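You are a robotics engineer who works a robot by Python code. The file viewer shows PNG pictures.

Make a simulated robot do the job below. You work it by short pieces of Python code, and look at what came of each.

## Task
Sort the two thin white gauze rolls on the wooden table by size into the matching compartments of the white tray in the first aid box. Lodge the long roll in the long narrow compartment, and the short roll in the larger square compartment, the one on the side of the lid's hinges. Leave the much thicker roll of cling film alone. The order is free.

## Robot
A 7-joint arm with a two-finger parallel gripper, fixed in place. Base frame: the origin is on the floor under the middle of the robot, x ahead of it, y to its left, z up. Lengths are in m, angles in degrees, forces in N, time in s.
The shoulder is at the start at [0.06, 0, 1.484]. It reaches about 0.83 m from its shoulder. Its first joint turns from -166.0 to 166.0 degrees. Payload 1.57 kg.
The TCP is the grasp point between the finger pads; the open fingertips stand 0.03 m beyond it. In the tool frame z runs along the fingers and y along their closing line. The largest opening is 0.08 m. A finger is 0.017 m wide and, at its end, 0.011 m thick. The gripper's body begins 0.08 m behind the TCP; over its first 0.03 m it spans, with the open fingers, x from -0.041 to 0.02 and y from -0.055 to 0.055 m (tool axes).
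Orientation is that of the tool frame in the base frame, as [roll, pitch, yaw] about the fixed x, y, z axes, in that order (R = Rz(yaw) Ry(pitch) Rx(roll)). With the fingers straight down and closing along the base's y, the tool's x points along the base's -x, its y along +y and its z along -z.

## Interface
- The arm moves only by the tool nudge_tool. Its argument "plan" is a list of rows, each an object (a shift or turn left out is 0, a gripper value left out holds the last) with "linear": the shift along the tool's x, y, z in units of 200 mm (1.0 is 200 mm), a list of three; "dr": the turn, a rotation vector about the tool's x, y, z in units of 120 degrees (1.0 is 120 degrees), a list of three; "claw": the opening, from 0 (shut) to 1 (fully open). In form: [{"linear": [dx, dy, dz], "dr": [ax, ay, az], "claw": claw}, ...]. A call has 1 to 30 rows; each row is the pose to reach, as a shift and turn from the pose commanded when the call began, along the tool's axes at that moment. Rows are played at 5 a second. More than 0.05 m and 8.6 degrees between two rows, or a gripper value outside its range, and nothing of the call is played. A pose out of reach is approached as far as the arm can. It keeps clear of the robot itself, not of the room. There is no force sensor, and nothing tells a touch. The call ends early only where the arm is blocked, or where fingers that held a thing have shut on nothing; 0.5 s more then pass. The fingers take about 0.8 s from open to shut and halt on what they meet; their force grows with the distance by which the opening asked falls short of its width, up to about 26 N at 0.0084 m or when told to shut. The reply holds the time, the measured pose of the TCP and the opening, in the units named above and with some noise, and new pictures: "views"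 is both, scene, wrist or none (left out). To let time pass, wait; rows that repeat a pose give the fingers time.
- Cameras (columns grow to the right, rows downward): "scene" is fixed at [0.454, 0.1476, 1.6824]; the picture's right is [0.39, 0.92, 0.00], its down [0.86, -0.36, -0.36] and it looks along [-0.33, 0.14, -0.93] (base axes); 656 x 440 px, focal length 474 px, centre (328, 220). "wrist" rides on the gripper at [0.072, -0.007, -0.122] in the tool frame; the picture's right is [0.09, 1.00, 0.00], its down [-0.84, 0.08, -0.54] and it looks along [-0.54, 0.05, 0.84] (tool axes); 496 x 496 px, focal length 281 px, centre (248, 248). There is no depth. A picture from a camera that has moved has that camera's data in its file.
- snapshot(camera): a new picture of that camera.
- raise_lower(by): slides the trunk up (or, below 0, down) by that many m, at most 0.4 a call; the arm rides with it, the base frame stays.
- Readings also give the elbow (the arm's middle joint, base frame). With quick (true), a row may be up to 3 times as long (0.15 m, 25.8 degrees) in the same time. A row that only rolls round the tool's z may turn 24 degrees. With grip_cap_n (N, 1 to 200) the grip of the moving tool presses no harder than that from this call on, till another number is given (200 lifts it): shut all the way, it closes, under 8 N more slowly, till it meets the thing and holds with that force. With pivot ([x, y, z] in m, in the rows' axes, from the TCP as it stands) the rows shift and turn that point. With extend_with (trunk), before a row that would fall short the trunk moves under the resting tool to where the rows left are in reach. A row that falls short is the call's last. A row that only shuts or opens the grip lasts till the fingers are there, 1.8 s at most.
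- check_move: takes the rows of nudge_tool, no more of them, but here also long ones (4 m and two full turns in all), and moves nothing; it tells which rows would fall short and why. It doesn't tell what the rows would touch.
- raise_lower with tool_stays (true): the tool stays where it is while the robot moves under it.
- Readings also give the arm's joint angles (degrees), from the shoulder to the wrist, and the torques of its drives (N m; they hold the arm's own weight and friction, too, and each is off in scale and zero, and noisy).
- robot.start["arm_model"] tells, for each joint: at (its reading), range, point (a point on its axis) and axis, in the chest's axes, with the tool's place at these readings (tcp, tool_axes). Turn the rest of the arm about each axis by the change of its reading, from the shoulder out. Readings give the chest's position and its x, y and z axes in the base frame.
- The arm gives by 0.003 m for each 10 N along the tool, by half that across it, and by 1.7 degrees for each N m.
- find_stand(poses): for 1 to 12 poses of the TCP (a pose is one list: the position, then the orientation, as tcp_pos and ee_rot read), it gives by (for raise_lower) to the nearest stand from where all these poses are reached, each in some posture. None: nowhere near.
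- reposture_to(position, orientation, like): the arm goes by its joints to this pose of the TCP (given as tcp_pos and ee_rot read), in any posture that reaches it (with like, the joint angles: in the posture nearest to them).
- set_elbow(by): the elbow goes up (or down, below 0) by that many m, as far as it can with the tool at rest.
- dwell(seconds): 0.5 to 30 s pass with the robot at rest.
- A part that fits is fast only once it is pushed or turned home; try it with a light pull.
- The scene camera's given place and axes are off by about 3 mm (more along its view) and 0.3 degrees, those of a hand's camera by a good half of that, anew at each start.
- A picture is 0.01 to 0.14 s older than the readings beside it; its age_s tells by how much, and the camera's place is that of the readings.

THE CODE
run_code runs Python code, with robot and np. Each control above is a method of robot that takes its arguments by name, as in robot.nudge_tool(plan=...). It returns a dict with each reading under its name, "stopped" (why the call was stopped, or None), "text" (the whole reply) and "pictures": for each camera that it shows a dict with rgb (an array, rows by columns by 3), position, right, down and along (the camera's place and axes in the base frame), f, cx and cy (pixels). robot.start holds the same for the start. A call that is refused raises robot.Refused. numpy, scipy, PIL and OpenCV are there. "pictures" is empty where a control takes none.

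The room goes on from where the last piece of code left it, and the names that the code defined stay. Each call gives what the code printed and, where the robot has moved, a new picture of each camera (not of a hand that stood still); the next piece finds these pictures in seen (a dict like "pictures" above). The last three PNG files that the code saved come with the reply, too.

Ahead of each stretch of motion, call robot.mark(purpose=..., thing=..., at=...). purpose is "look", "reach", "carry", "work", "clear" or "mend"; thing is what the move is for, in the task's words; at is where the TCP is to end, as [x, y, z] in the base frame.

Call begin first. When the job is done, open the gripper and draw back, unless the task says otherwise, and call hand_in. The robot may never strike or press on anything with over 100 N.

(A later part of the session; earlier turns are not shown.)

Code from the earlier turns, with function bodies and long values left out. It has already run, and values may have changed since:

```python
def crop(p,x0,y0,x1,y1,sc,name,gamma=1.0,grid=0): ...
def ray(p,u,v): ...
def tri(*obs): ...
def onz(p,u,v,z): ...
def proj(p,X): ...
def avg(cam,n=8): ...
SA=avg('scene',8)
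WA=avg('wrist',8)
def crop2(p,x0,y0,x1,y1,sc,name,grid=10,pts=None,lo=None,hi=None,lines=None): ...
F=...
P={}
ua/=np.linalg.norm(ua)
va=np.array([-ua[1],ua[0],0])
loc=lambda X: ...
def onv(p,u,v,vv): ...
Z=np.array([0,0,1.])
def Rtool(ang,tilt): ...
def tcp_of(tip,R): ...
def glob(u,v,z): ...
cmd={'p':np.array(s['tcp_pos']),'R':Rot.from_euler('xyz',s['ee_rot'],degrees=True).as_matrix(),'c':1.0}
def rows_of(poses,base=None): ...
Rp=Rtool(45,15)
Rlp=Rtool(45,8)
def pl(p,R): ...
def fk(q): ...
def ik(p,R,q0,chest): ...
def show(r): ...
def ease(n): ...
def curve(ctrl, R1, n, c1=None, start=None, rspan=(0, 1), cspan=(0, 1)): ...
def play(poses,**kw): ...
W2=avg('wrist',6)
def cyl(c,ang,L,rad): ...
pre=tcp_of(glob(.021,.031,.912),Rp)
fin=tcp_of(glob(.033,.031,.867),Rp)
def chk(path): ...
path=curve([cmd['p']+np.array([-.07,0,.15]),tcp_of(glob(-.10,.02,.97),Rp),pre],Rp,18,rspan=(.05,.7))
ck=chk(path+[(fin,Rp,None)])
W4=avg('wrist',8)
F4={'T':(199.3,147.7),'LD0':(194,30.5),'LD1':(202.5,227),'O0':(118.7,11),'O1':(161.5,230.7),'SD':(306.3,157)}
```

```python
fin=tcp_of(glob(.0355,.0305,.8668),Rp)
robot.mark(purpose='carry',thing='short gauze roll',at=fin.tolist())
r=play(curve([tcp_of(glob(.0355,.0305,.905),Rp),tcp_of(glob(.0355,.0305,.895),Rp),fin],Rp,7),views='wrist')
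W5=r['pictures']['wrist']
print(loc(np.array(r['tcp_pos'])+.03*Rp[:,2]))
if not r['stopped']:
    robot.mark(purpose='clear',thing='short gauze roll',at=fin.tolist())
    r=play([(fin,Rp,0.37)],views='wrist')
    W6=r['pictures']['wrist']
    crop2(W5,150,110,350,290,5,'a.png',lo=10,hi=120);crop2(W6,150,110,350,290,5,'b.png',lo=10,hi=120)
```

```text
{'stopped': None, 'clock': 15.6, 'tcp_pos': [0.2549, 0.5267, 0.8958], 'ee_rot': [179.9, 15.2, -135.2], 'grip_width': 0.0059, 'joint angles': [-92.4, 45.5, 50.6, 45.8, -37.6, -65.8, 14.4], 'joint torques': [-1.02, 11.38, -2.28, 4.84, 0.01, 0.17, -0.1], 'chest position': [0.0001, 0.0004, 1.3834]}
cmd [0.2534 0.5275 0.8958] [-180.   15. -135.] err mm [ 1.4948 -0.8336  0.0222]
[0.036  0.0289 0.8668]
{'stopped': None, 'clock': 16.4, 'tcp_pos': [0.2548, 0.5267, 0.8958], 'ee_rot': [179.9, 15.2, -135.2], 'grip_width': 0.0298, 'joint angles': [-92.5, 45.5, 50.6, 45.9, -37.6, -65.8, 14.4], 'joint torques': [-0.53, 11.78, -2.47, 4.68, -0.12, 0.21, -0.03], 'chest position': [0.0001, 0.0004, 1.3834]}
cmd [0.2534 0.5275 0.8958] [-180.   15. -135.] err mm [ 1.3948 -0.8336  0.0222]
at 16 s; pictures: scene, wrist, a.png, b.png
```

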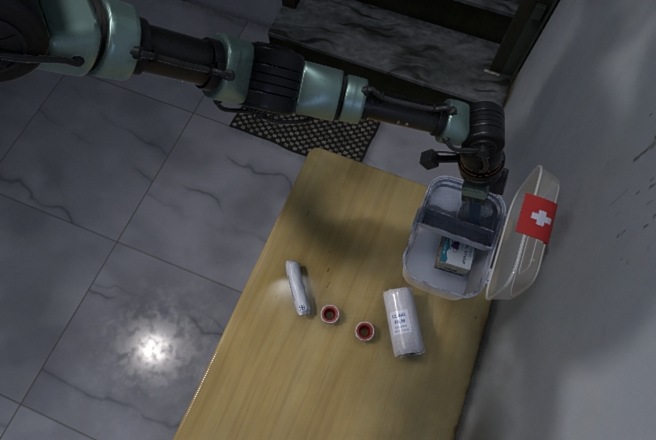

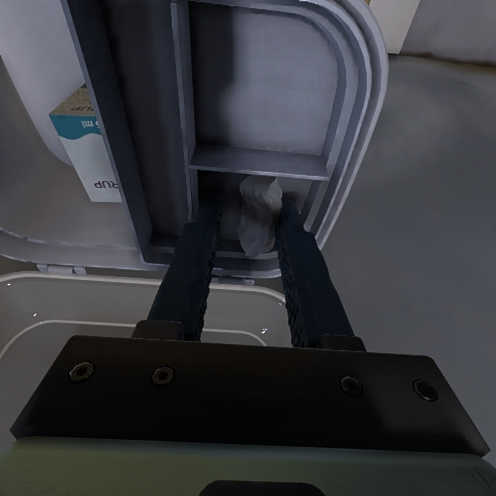

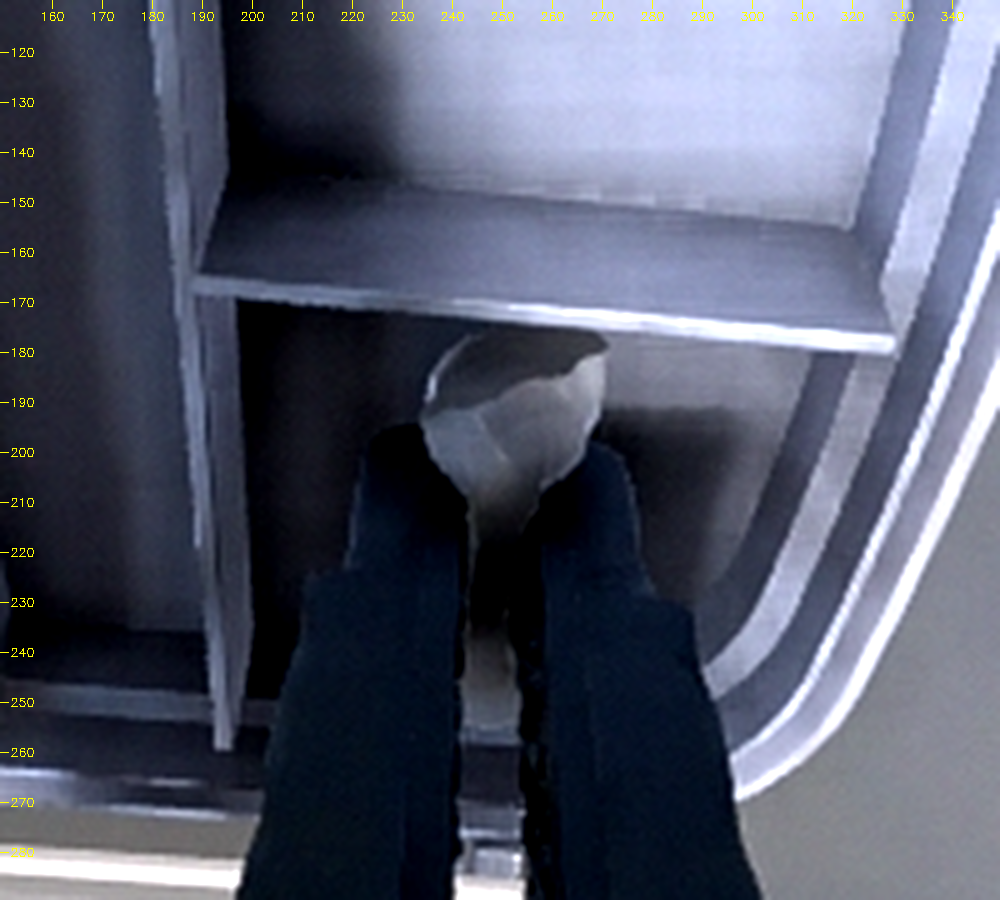

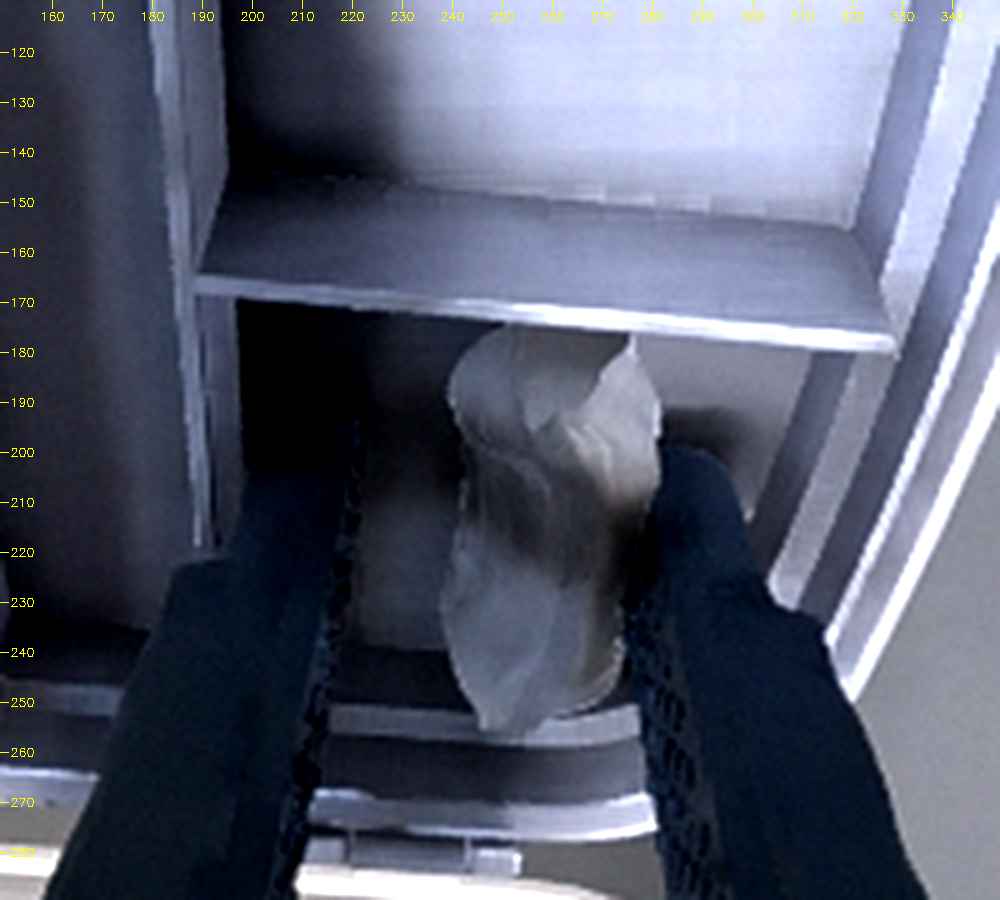

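```python
LC=np.array([.2422,.1748,.806])
Rl=Rtool(-10.5,8)
preL=tcp_of([LC[0],LC[1],.800],Rl)-0.06*Rl[:,2]
up=-Rp[:,2]
path=curve([cmd['p']+.06*up,cmd['p']+.09*up,cmd['p']+.11*up,preL+np.array([0,.03,.08]),preL],Rl,19,c1=0.62,rspan=(.14,.95),cspan=(.2,.8))
for p,R,c in path:print(loc(p+.03*R[:,2]),round(c,2),end=' ')
gl=tcp_of([LC[0],LC[1],.800],Rl)
print(chk(path+[(gl,Rl,None),(gl+.1*Z,Rl,None),(tcp_of(glob(0,-.018,.92),Rlp),Rlp,None),(tcp_of(glob(0,-.018,.87),Rlp),Rlp,None)]))
print('T',loc(tri((W4,199.3,147.7),(W5,186.3,166.5),(SA,*F['T'][0]))[0]),loc(onz(W5,186.3,166.5,.880)),loc(onz(W4,199.3,147.7,.880)))
print('LD1',loc(tri((W4,202.5,227),(W5,194,259))[0]),loc(onz(W5,194,259,.880)),loc(onz(W4,202.5,227,.880)))
print('SD',loc(tri((W4,306.3,157),(W5,328,178.5))[0]),loc(onz(W5,328,178.5,.880)),loc(onz(W4,306.3,157,.880)))
```

```text
[0.0347 0.0305 0.8696] 0.37 [0.0325 0.0305 0.8779] 0.37 [0.0288 0.0304 0.8916] 0.37 [0.023  0.0296 0.9099] 0.37 [0.0118 0.0242 0.93  ] 0.37 [-0.0077  0.0092  0.9429] 0.38 [-0.0311 -0.0113  0.9474] 0.41 [-0.0561 -0.0342  0.9472] 0.44 [-0.0818 -0.0582  0.944 ] 0.48 [-0.1075 -0.0825  0.9386] 0.51 [-0.1327 -0.1062  0.9315] 0.55 [-0.1564 -0.1288  0.9229] 0.58 [-0.1781 -0.1494  0.9131] 0.61 [-0.1969 -0.1673  0.9024] 0.62 [-0.2124 -0.182   0.8911] 0.62 [-0.2239 -0.1929  0.8797] 0.62 [-0.2308 -0.1996  0.8695] 0.62 [-0.234  -0.2028  0.8621] 0.62 [-0.2348 -0.2036  0.8594] 0.62 every row is in reach
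T [-0.0015 -0.0017  0.8823] [ 0.0004 -0.0029  0.88  ] [-0.0017 -0.0018  0.88  ]
LD1 [ 0.0538 -0.0005  0.892 ] [ 0.0685 -0.0033  0.88  ] [ 0.0655 -0.0023  0.88  ]
SD [-0.0056  0.0621  0.8879] [0.0003 0.0645 0.88  ] [-0.002   0.0645  0.88  ]
at 16 s; pictures: scene, wrist
```

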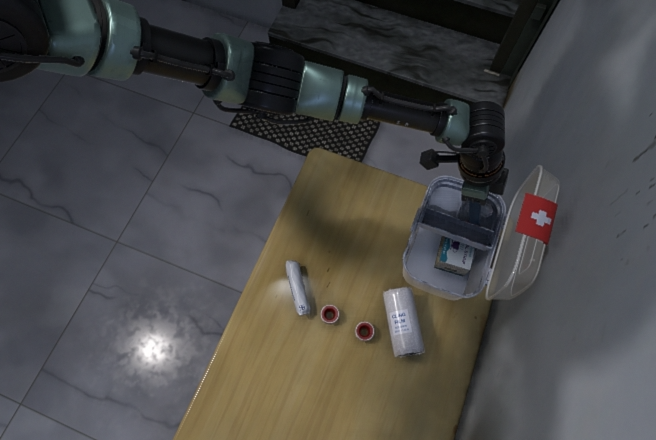

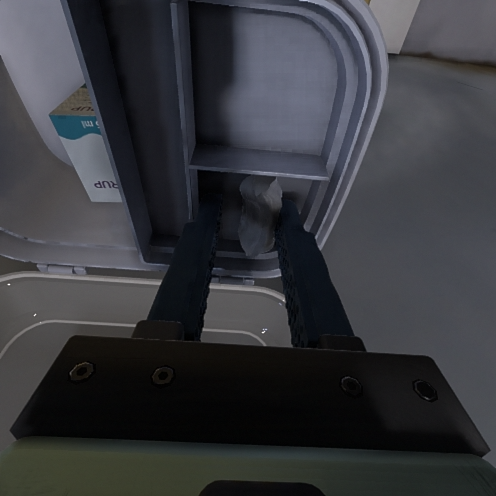

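```python
robot.mark(purpose='reach',thing='long gauze roll',at=preL.tolist())
r=play(path)
W7=avg('wrist',6);S7=avg('scene',6)
crop2(W7,160,80,340,280,5,'a.png',lines=cyl(LC,-10.5,.104,.013))
crop2(S7,405,165,515,260,9,'b.png',pts=[P[k] for k in('T','LD0','LD1','O0','O1','SD')])
```

```text
{'stopped': None, 'clock': 20.6, 'tcp_pos': [0.2319, 0.179, 0.8871], 'ee_rot': [-179.9, 8.1, 169.6], 'grip_width': 0.0491, 'joint angles': [-146.4, 45.1, 131.6, 118.9, -34.5, -78.3, 18.1], 'joint torques': [-0.21, 3.36, -2.89, 4.96, -0.16, 0.14, -0.06], 'chest position': [0.0001, 0.0005, 1.383]}
cmd [0.2299 0.1771 0.8891] [180.    8.  169.5] err mm [ 2.0158  1.9174 -2.0241]
at 21 s; pictures: scene, wrist, a.png, b.png
```

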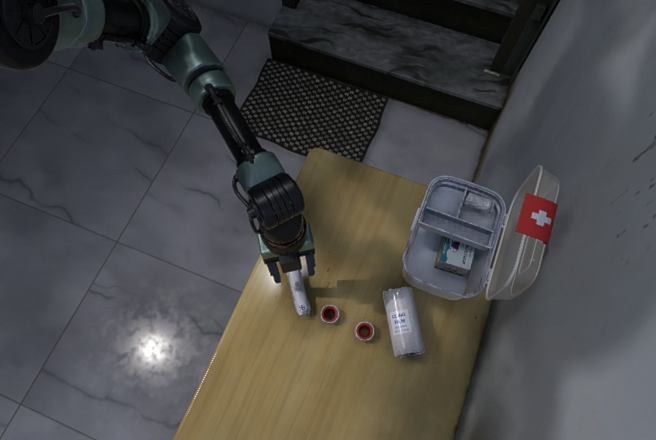

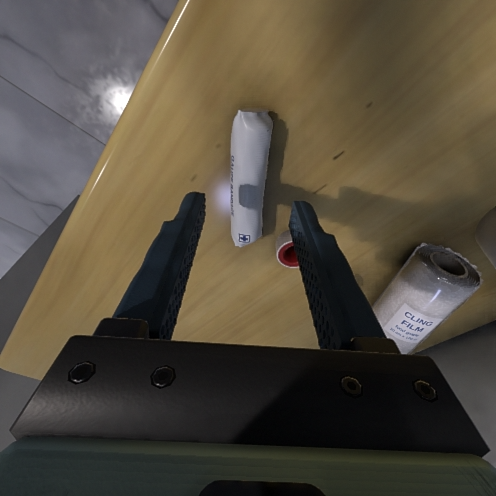

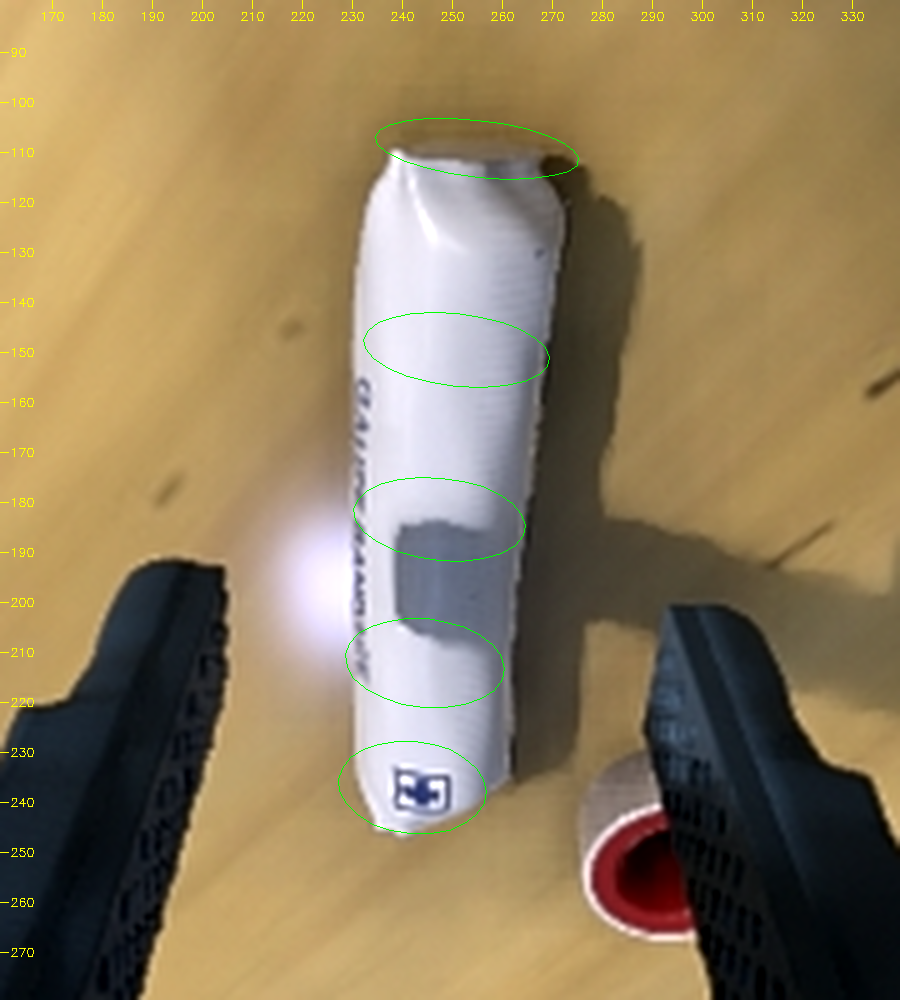

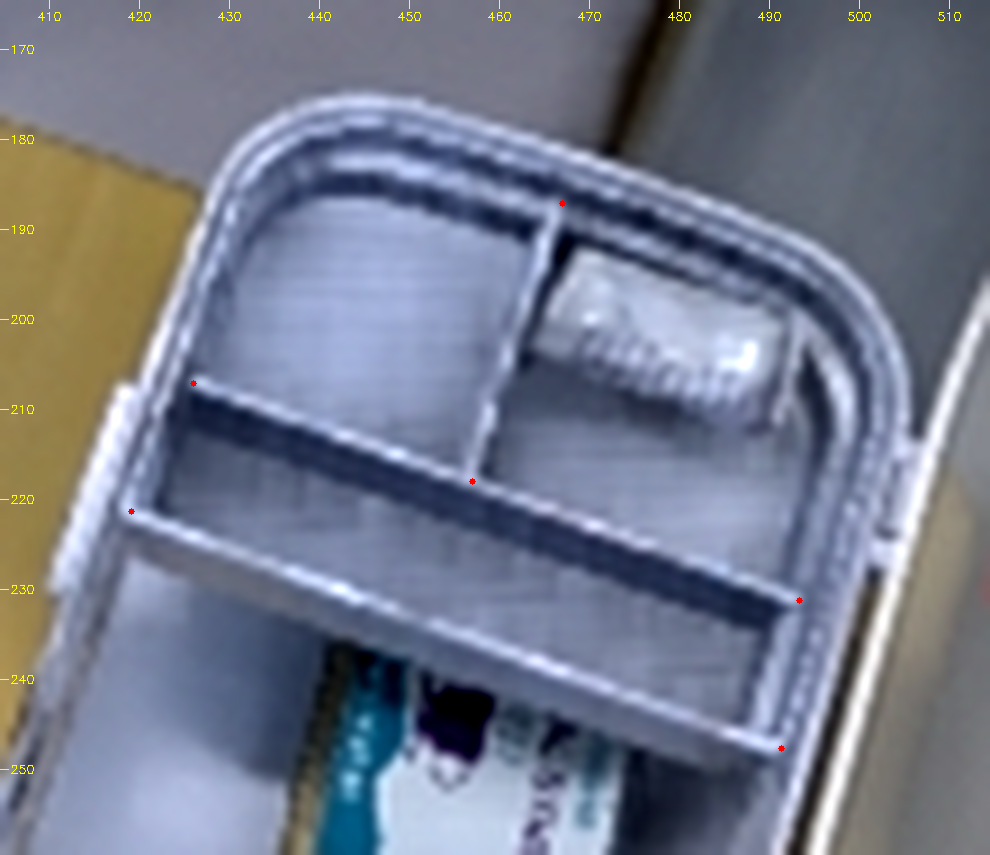

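```python
print('mark',tri((SA,327.9,284.2),(W7,319.5,189)),tri((W2,457.5,175.8),(W7,319.5,189)),onz(W7,319.5,189,.793))
print('logo',tri((SA,301.4,307),(W7,244,238)),tri((W2,452,123.3),(W7,244,238)))
z=.806
a=[onz(W7,*q,z) for q in[(230.7,136),(270.3,139.5),(230.3,180),(265.3,183),(230.5,226),(262,229)]]
m=[(a[i]+a[i+1])/2 for i in(0,2,4)];d=m[2]-m[0]
print(m,np.degrees(np.arctan2(d[1],d[0])),[np.linalg.norm(a[i]-a[i+1]) for i in(0,2,4)])
e0=onz(W7,253,111.5,z);e1=onz(W7,246,239,z);print(e0,e1,(e0+e1)/2)
crop2(W7,160,80,340,280,5,'a.png',lines=cyl([.2442,.1753,.806],-8.2,.104,.0133))
crop2(SA,270,250,330,325,12,'b.png',lines=cyl([.2425,.1750,.806],-8.2,.104,.0133))
```

```text
mark (array([0.2578, 0.2311, 0.7958]), array([0.0004, 0.0004])) (array([0.2588, 0.2316, 0.7933]), array([0.0006, 0.0006])) [0.2594 0.2322 0.793 ]
logo (array([0.2835, 0.168 , 0.8205]), array([0.0005, 0.0005])) (array([0.2845, 0.1679, 0.8189]), array([0.0005, 0.0005]))
[array([0.2089, 0.18  , 0.806 ]), array([0.2411, 0.1753, 0.806 ]), array([0.2839, 0.1701, 0.806 ])] -7.57127233116605 [np.float64(0.02691957330575616), np.float64(0.026450547538898733), np.float64(0.027020008087841538)]
[0.1925 0.183  0.806 ] [0.2964 0.1686 0.806 ] [0.2445 0.1758 0.806 ]
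at 21 s; pictures: a.png, b.png
```

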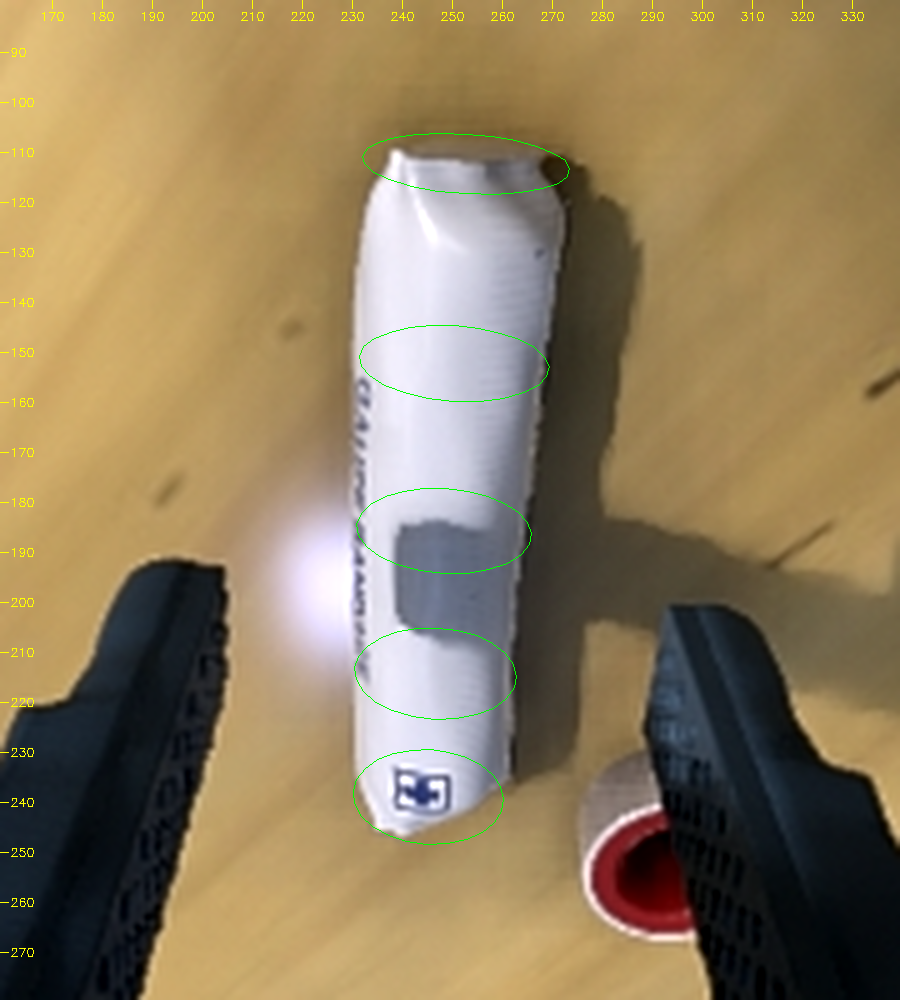

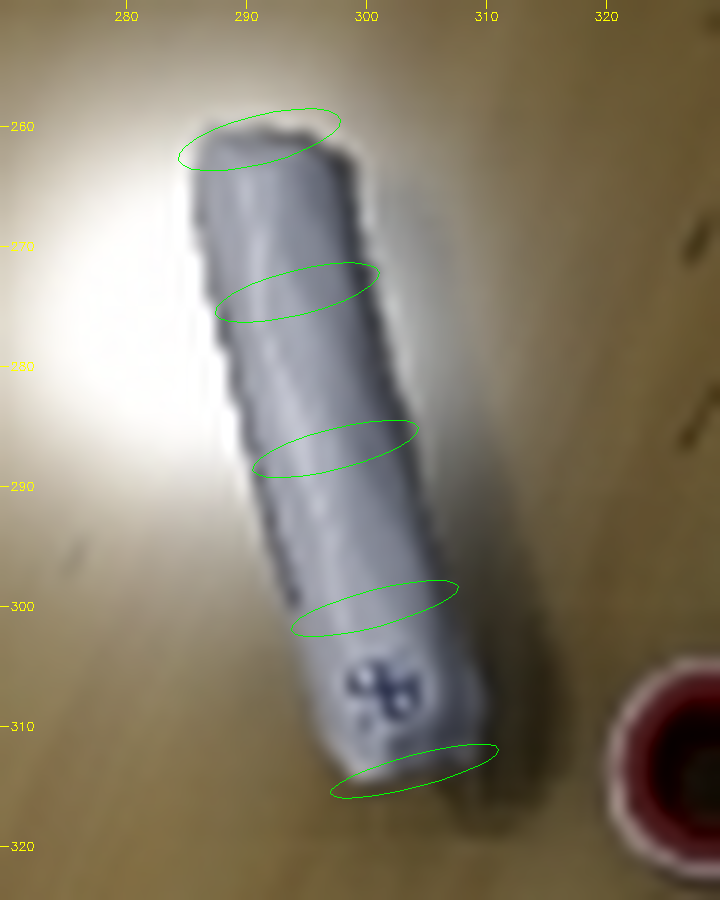

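```python
err=np.array(r['tcp_pos'])-cmd['p']
Rl=Rtool(-7.8,6);Rlp=Rtool(45,6)
gl=tcp_of([.2443,.1752,.8027],Rl)
robot.mark(purpose='reach',thing='long gauze roll',at=gl.tolist())
r=play(curve([gl-err*np.array([.7,.7,.8])],Rl,6,c1=0.52))
tip=np.array(r['tcp_pos'])+.03*Rl[:,2];print('tip',tip)
if abs(tip[2]-.8027)<.0016 and abs(tip[1]-.1752)<.003:
    r=play([(cmd['p'],Rl,0.015/.08)],grip_cap_n=8)
W8=avg('wrist',6)
crop2(W8,160,110,340,310,5,'a.png')
```

```text
{'stopped': None, 'clock': 22.2, 'tcp_pos': [0.2424, 0.1737, 0.8333], 'ee_rot': [-179.9, 5.8, 172.1], 'grip_width': 0.0432, 'joint angles': [-141.0, 40.9, 133.1, 107.4, -30.8, -72.8, 14.6], 'joint torques': [-0.63, 3.22, -2.82, 4.6, -0.05, 0.12, -0.1], 'chest position': [0.0001, 0.0004, 1.3834]}
cmd [0.2398 0.1743 0.8342] [-180.     6.   172.2] err mm [ 2.6179 -0.5834 -0.855 ]
tip [0.2455 0.1733 0.8035]
{'stopped': None, 'clock': 24.3, 'tcp_pos': [0.2423, 0.1736, 0.8331], 'ee_rot': [-179.9, 5.8, 172.0], 'grip_width': 0.0153, 'joint angles': [-141.0, 40.9, 133.2, 107.4, -30.8, -72.8, 14.6], 'joint torques': [-0.46, 2.89, -2.91, 4.63, -0.1, 0.03, -0.06], 'chest position': [0.0001, 0.0004, 1.3833]}
cmd [0.2398 0.1743 0.8342] [-180.     6.   172.2] err mm [ 2.5179 -0.6834 -1.055 ]
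at 24 s; pictures: scene, wrist, a.png
```

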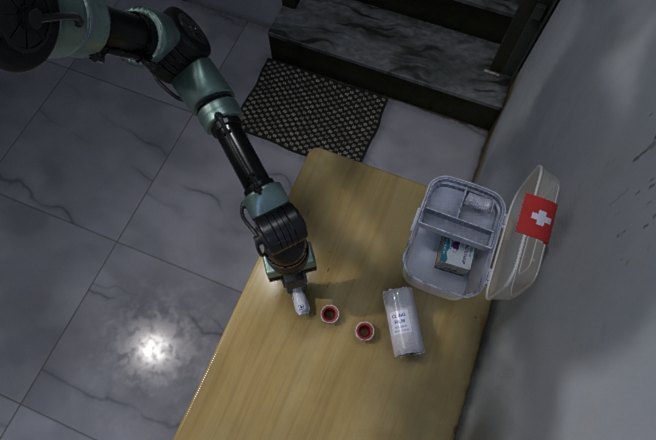

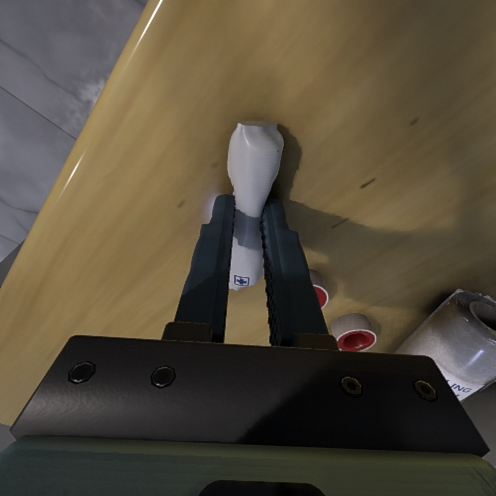

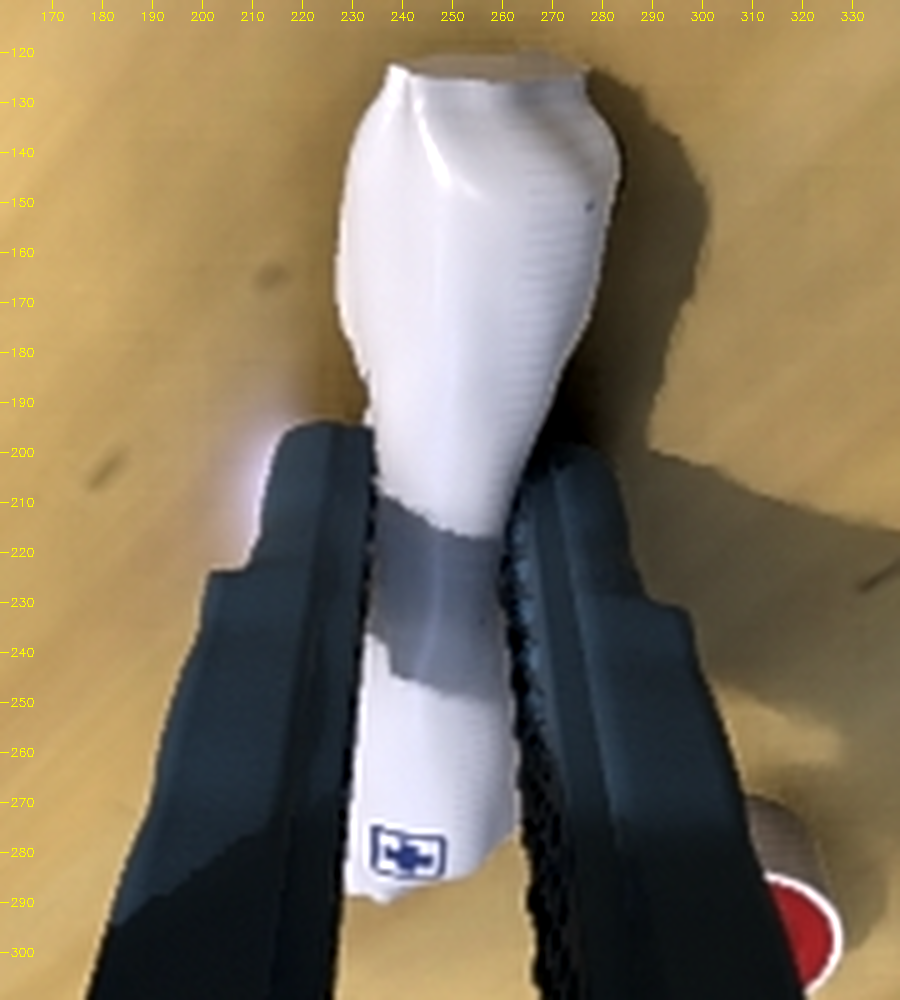

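```python
preP=tcp_of(glob(.002,-.018,.910),Rlp);finP=tcp_of(glob(.004,-.018,.886),Rlp)
path=curve([cmd['p']+.08*Z,cmd['p']+np.array([0,.02,.15]),tcp_of(glob(-.02,-.04,.975),Rlp),preP],Rlp,19,rspan=(.1,.8))
for p,R,c in path:print(loc(p+.03*R[:,2]),end=' ')
ck=chk(path+[(finP,Rlp,None)]);print(ck)
if 'every row' in ck:
    robot.mark(purpose='carry',thing='long gauze roll',at=finP.tolist())
    r=play(path)
    W9=avg('wrist',8);S9=avg('scene',4)
    crop2(W9,150,40,370,310,4,'a.png')
    crop2(S9,395,150,545,280,7,'b.png')
```

```text
[-0.2303 -0.2116  0.807 ] [-0.2301 -0.2115  0.8149] [-0.2295 -0.211   0.8277] [-0.2274 -0.2091  0.8451] [-0.2218 -0.2044  0.8656] [-0.2111 -0.1954  0.8868] [-0.1949 -0.182   0.9058] [-0.1744 -0.1651  0.9211] [-0.1513 -0.1461  0.9324] [-0.127  -0.1261  0.94  ] [-0.1026 -0.1059  0.9444] [-0.0791 -0.0864  0.9457] [-0.0572 -0.0683  0.9444] [-0.0379 -0.0522  0.9405] [-0.0219 -0.0389  0.9344] [-0.0099 -0.0287  0.9267] [-0.0024 -0.0221  0.9186] [ 0.0011 -0.0189  0.9123] [ 0.002 -0.018  0.91 ] every row is in reach
{'stopped': None, 'clock': 28.4, 'tcp_pos': [0.2697, 0.474, 0.939], 'ee_rot': [179.8, 5.9, -135.0], 'grip_width': 0.0147, 'joint angles': [-99.5, 50.0, 69.3, 63.2, -45.4, -81.4, -2.2], 'joint torques': [-0.93, 10.74, -3.83, 4.38, 0.04, 0.12, -0.06], 'chest position': [0.0001, 0.0005, 1.3832]}
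cmd [0.2674 0.4728 0.9398] [-180.    6. -135.] err mm [ 2.3007  1.1551 -0.8357]
at 30 s; pictures: scene, wrist, a.png, b.png
```

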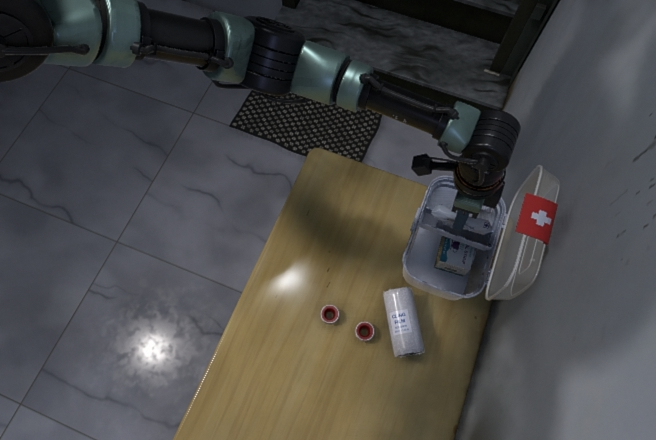

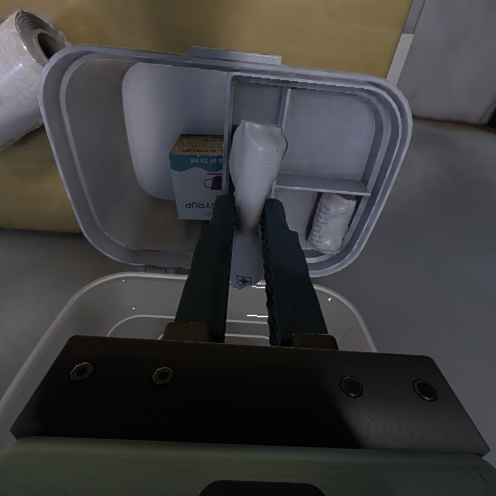

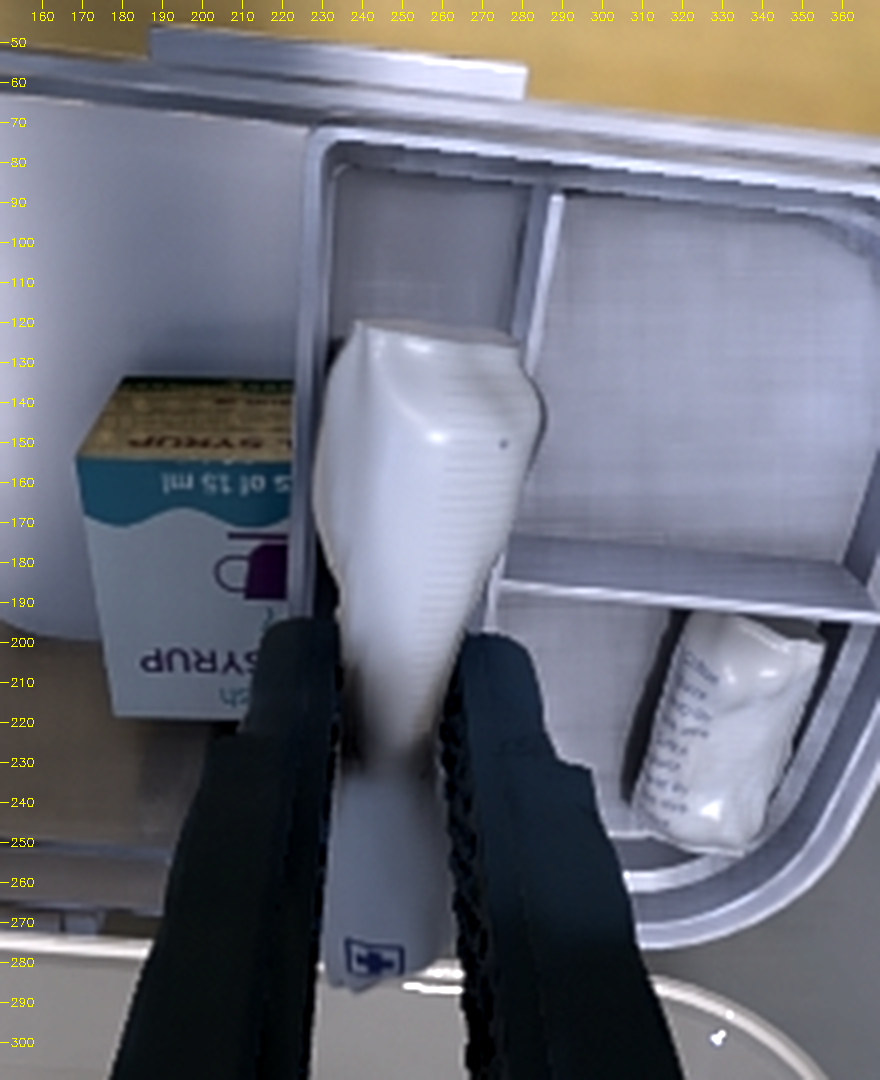

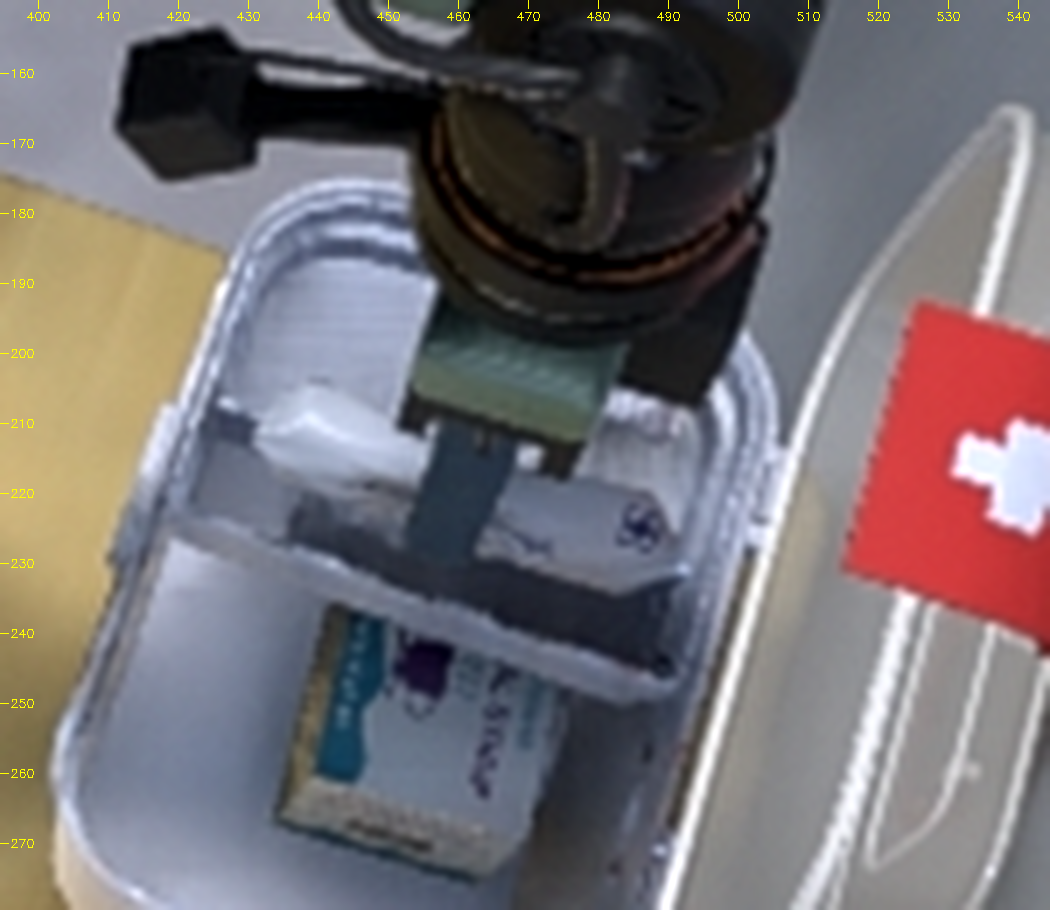

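```python
tip=np.array(r['tcp_pos'])+.03*Rlp[:,2];print('tip',loc(tip))
zr=tip[2]+.0033
for a,b in[((230,142),(284.7,146)),((227.7,160),(281,164)),((231,272),(262,274))]:
    A,B=loc(onz(W9,*a,zr)),loc(onz(W9,*b,zr));print('roll',(A+B)/2,B[1]-A[1])
print('ends',loc(onz(W9,258,123,zr)),loc(onz(W9,244,280,zr)), 'scene',loc(onz(S9,431,211,zr)),loc(onz(S9,490.5,229,zr)))
x,e=tri((W9,243,279.5),(S9,486,225));print('logo',loc(x),e)
print('outer wall inner edge',[loc(onz(W9,*q,.883)) for q in[(230,85),(228,125),(224.7,188)]])
print('divider inner edge',[loc(onz(W9,*q,.880)) for q in[(287,89),(281,127),(270.7,192)]])
for k,q,q4 in[('T',(273,185.3),F4['T']),('LD0',(288.7,88.5),F4['LD0']),('O0',(229.5,73),F4['O0'])]:
    x,e=tri((W9,*q),(W4,*q4));x2,e2=tri((W9,*q),(SA,*F[k][0]));print(k,loc(x),e,loc(x2),e2)
slot=[[glob(-.0595,-.0333,.883),glob(.066,-.0333,.883)],[glob(-.0595,-.003,.880),glob(.066,-.003,.880)]]
crop2(W9,205,60,315,210,7,'a.png',lines=slot)
```

```text
tip [ 0.0044 -0.0188  0.9092]
roll [-0.0384 -0.0173  0.9125] 0.027264210684872548
roll [-0.0291 -0.0178  0.9125] 0.027666735295304057
roll [ 0.0503 -0.0151  0.9125] 0.021582298364360555
ends [-0.0482 -0.0181  0.9125] [ 0.0573 -0.0163  0.9125] scene [-0.0499 -0.0193  0.9125] [ 0.0557 -0.0131  0.9125]
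logo [ 0.0432 -0.017   0.927 ] [0.0011 0.0011]
outer wall inner edge [array([-0.0581, -0.0336,  0.883 ]), array([-0.0379, -0.0337,  0.883 ]), array([ 0.0021, -0.0341,  0.883 ])]
divider inner edge [array([-0.0586, -0.0027,  0.88  ]), array([-0.0388, -0.0028,  0.88  ]), array([ 0.0037, -0.0029,  0.88  ])]
T [-0.0011 -0.002   0.8791] [0.0001 0.0001] [-0.0011 -0.0014  0.8814] [0.0011 0.0011]
LD0 [-0.0591 -0.0018  0.8793] [0.0003 0.0003] [-0.0593 -0.0024  0.8849] [0.0004 0.0004]
O0 [-0.0636 -0.0342  0.8812] [0.0003 0.0003] [-0.0632 -0.0339  0.8848] [0.0006 0.0006]
at 30 s; pictures: a.png
```

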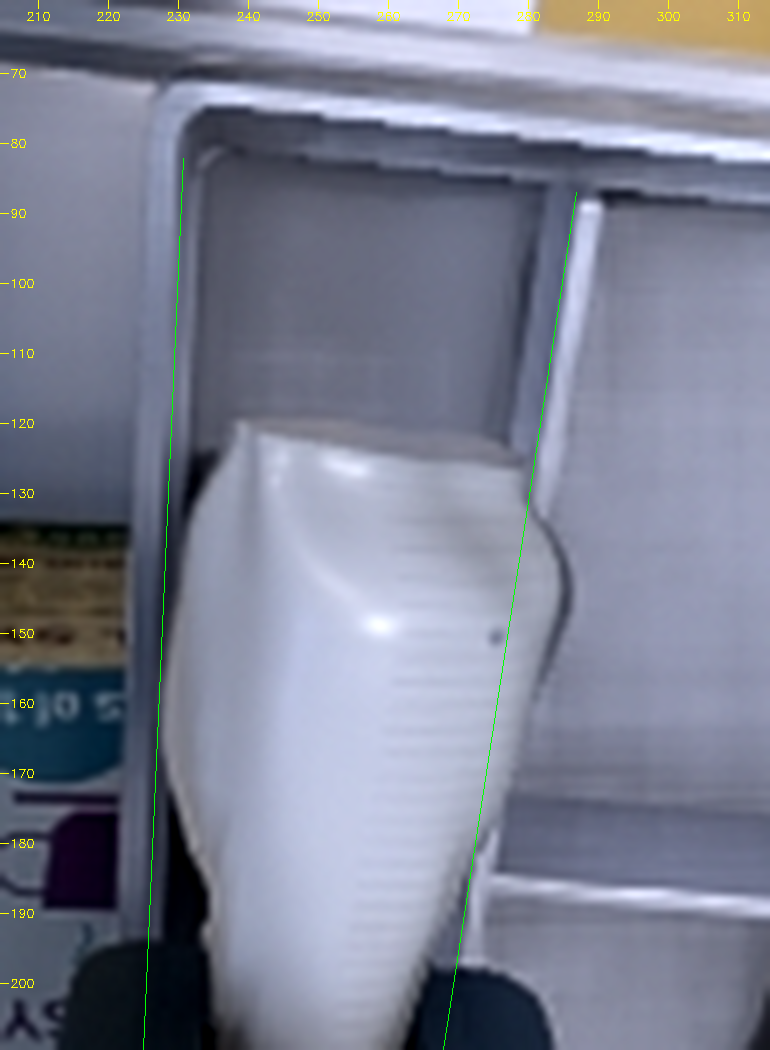

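```python
Rf=Rtool(44.6,6)
finP=cmd['p']-0.001*ua-0.0008*va-0.0245*Z
robot.mark(purpose='carry',thing='long gauze roll',at=finP.tolist())
r=play(curve([finP],Rf,5))
tip=np.array(r['tcp_pos'])+.03*Rf[:,2];print('tip',loc(tip))
W10=avg('wrist',6);S10=avg('scene',4)
crop2(W10,170,50,370,310,4,'a.png',lines=slot)
crop2(S10,400,165,520,265,9,'b.png',pts=[P[k] for k in('LD0','LD1','O0','O1')])
```

```text
{'stopped': None, 'clock': 31.8, 'tcp_pos': [0.2692, 0.4714, 0.9136], 'ee_rot': [179.8, 5.9, -135.6], 'grip_width': 0.0147, 'joint angles': [-98.1, 48.5, 69.4, 59.3, -44.6, -77.7, -0.4], 'joint torques': [-0.51, 10.4, -3.5, 3.98, 0.03, 0.09, -0.03], 'chest position': [0.0001, 0.0004, 1.3832]}
cmd [0.2673 0.4716 0.9153] [-180.     6.  -135.4] err mm [ 1.9396 -0.1718 -1.7357]
tip [ 0.0022 -0.0203  0.8838]
at 33 s; pictures: scene, wrist, a.png, b.png
```

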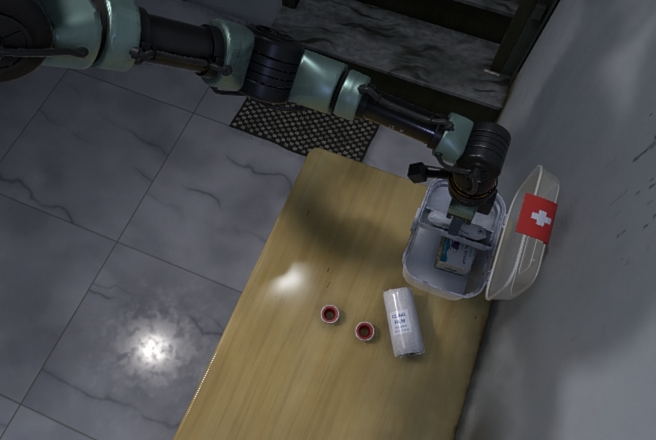

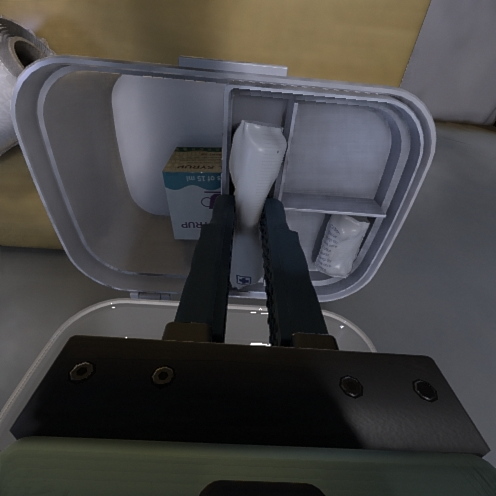

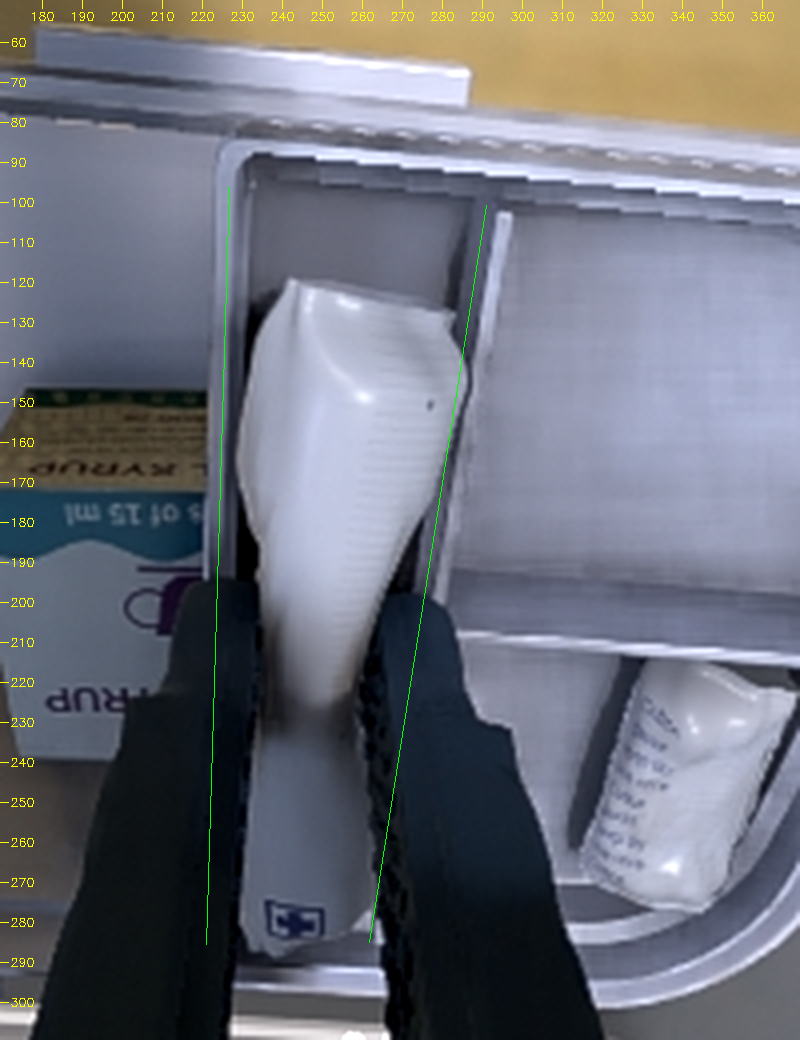

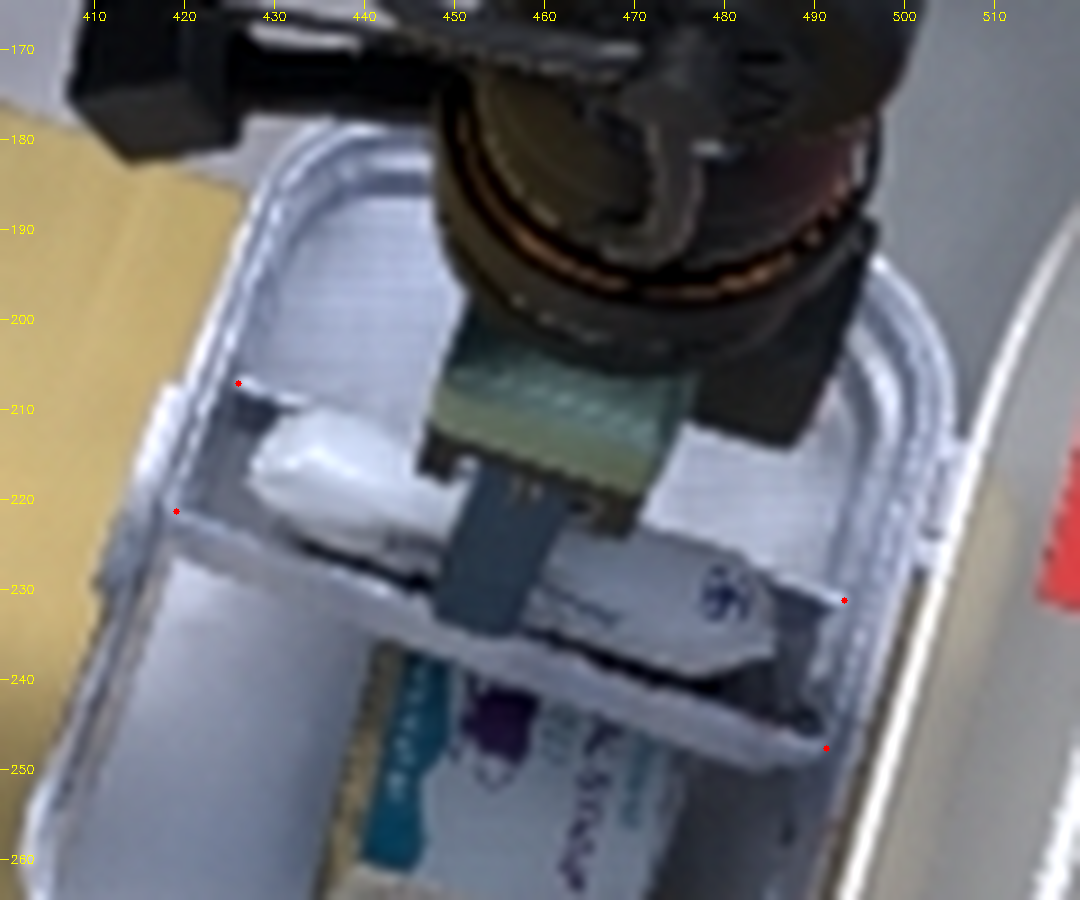

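```python
p0=cmd['p'].copy()
robot.mark(purpose='clear',thing='long gauze roll',at=(p0+.002*Z).tolist())
r=play([(p0+.0008*Z,Rf,.24),(p0+.0015*Z,Rf,.32),(p0+.002*Z,Rf,.42)],grip_cap_n=10)
W11=avg('wrist',6);S11=avg('scene',4)
crop2(W11,170,50,370,310,4,'a.png')
crop2(S11,400,165,520,265,9,'b.png',pts=[P[k] for k in('LD0','LD1','O0','O1')])
```

```text
{'stopped': None, 'clock': 35.1, 'tcp_pos': [0.2686, 0.4702, 0.9158], 'ee_rot': [179.7, 5.9, -135.6], 'grip_width': 0.0338, 'joint angles': [-98.3, 48.5, 69.3, 59.7, -44.5, -78.0, -0.5], 'joint torques': [-0.48, 10.77, -3.7, 3.99, -0.03, 0.03, -0.01], 'chest position': [0.0001, 0.0004, 1.3832]}
cmd [0.2673 0.4716 0.9173] [-180.     6.  -135.4] err mm [ 1.3396 -1.3718 -1.5357]
at 35 s; pictures: scene, wrist, a.png, b.png
```

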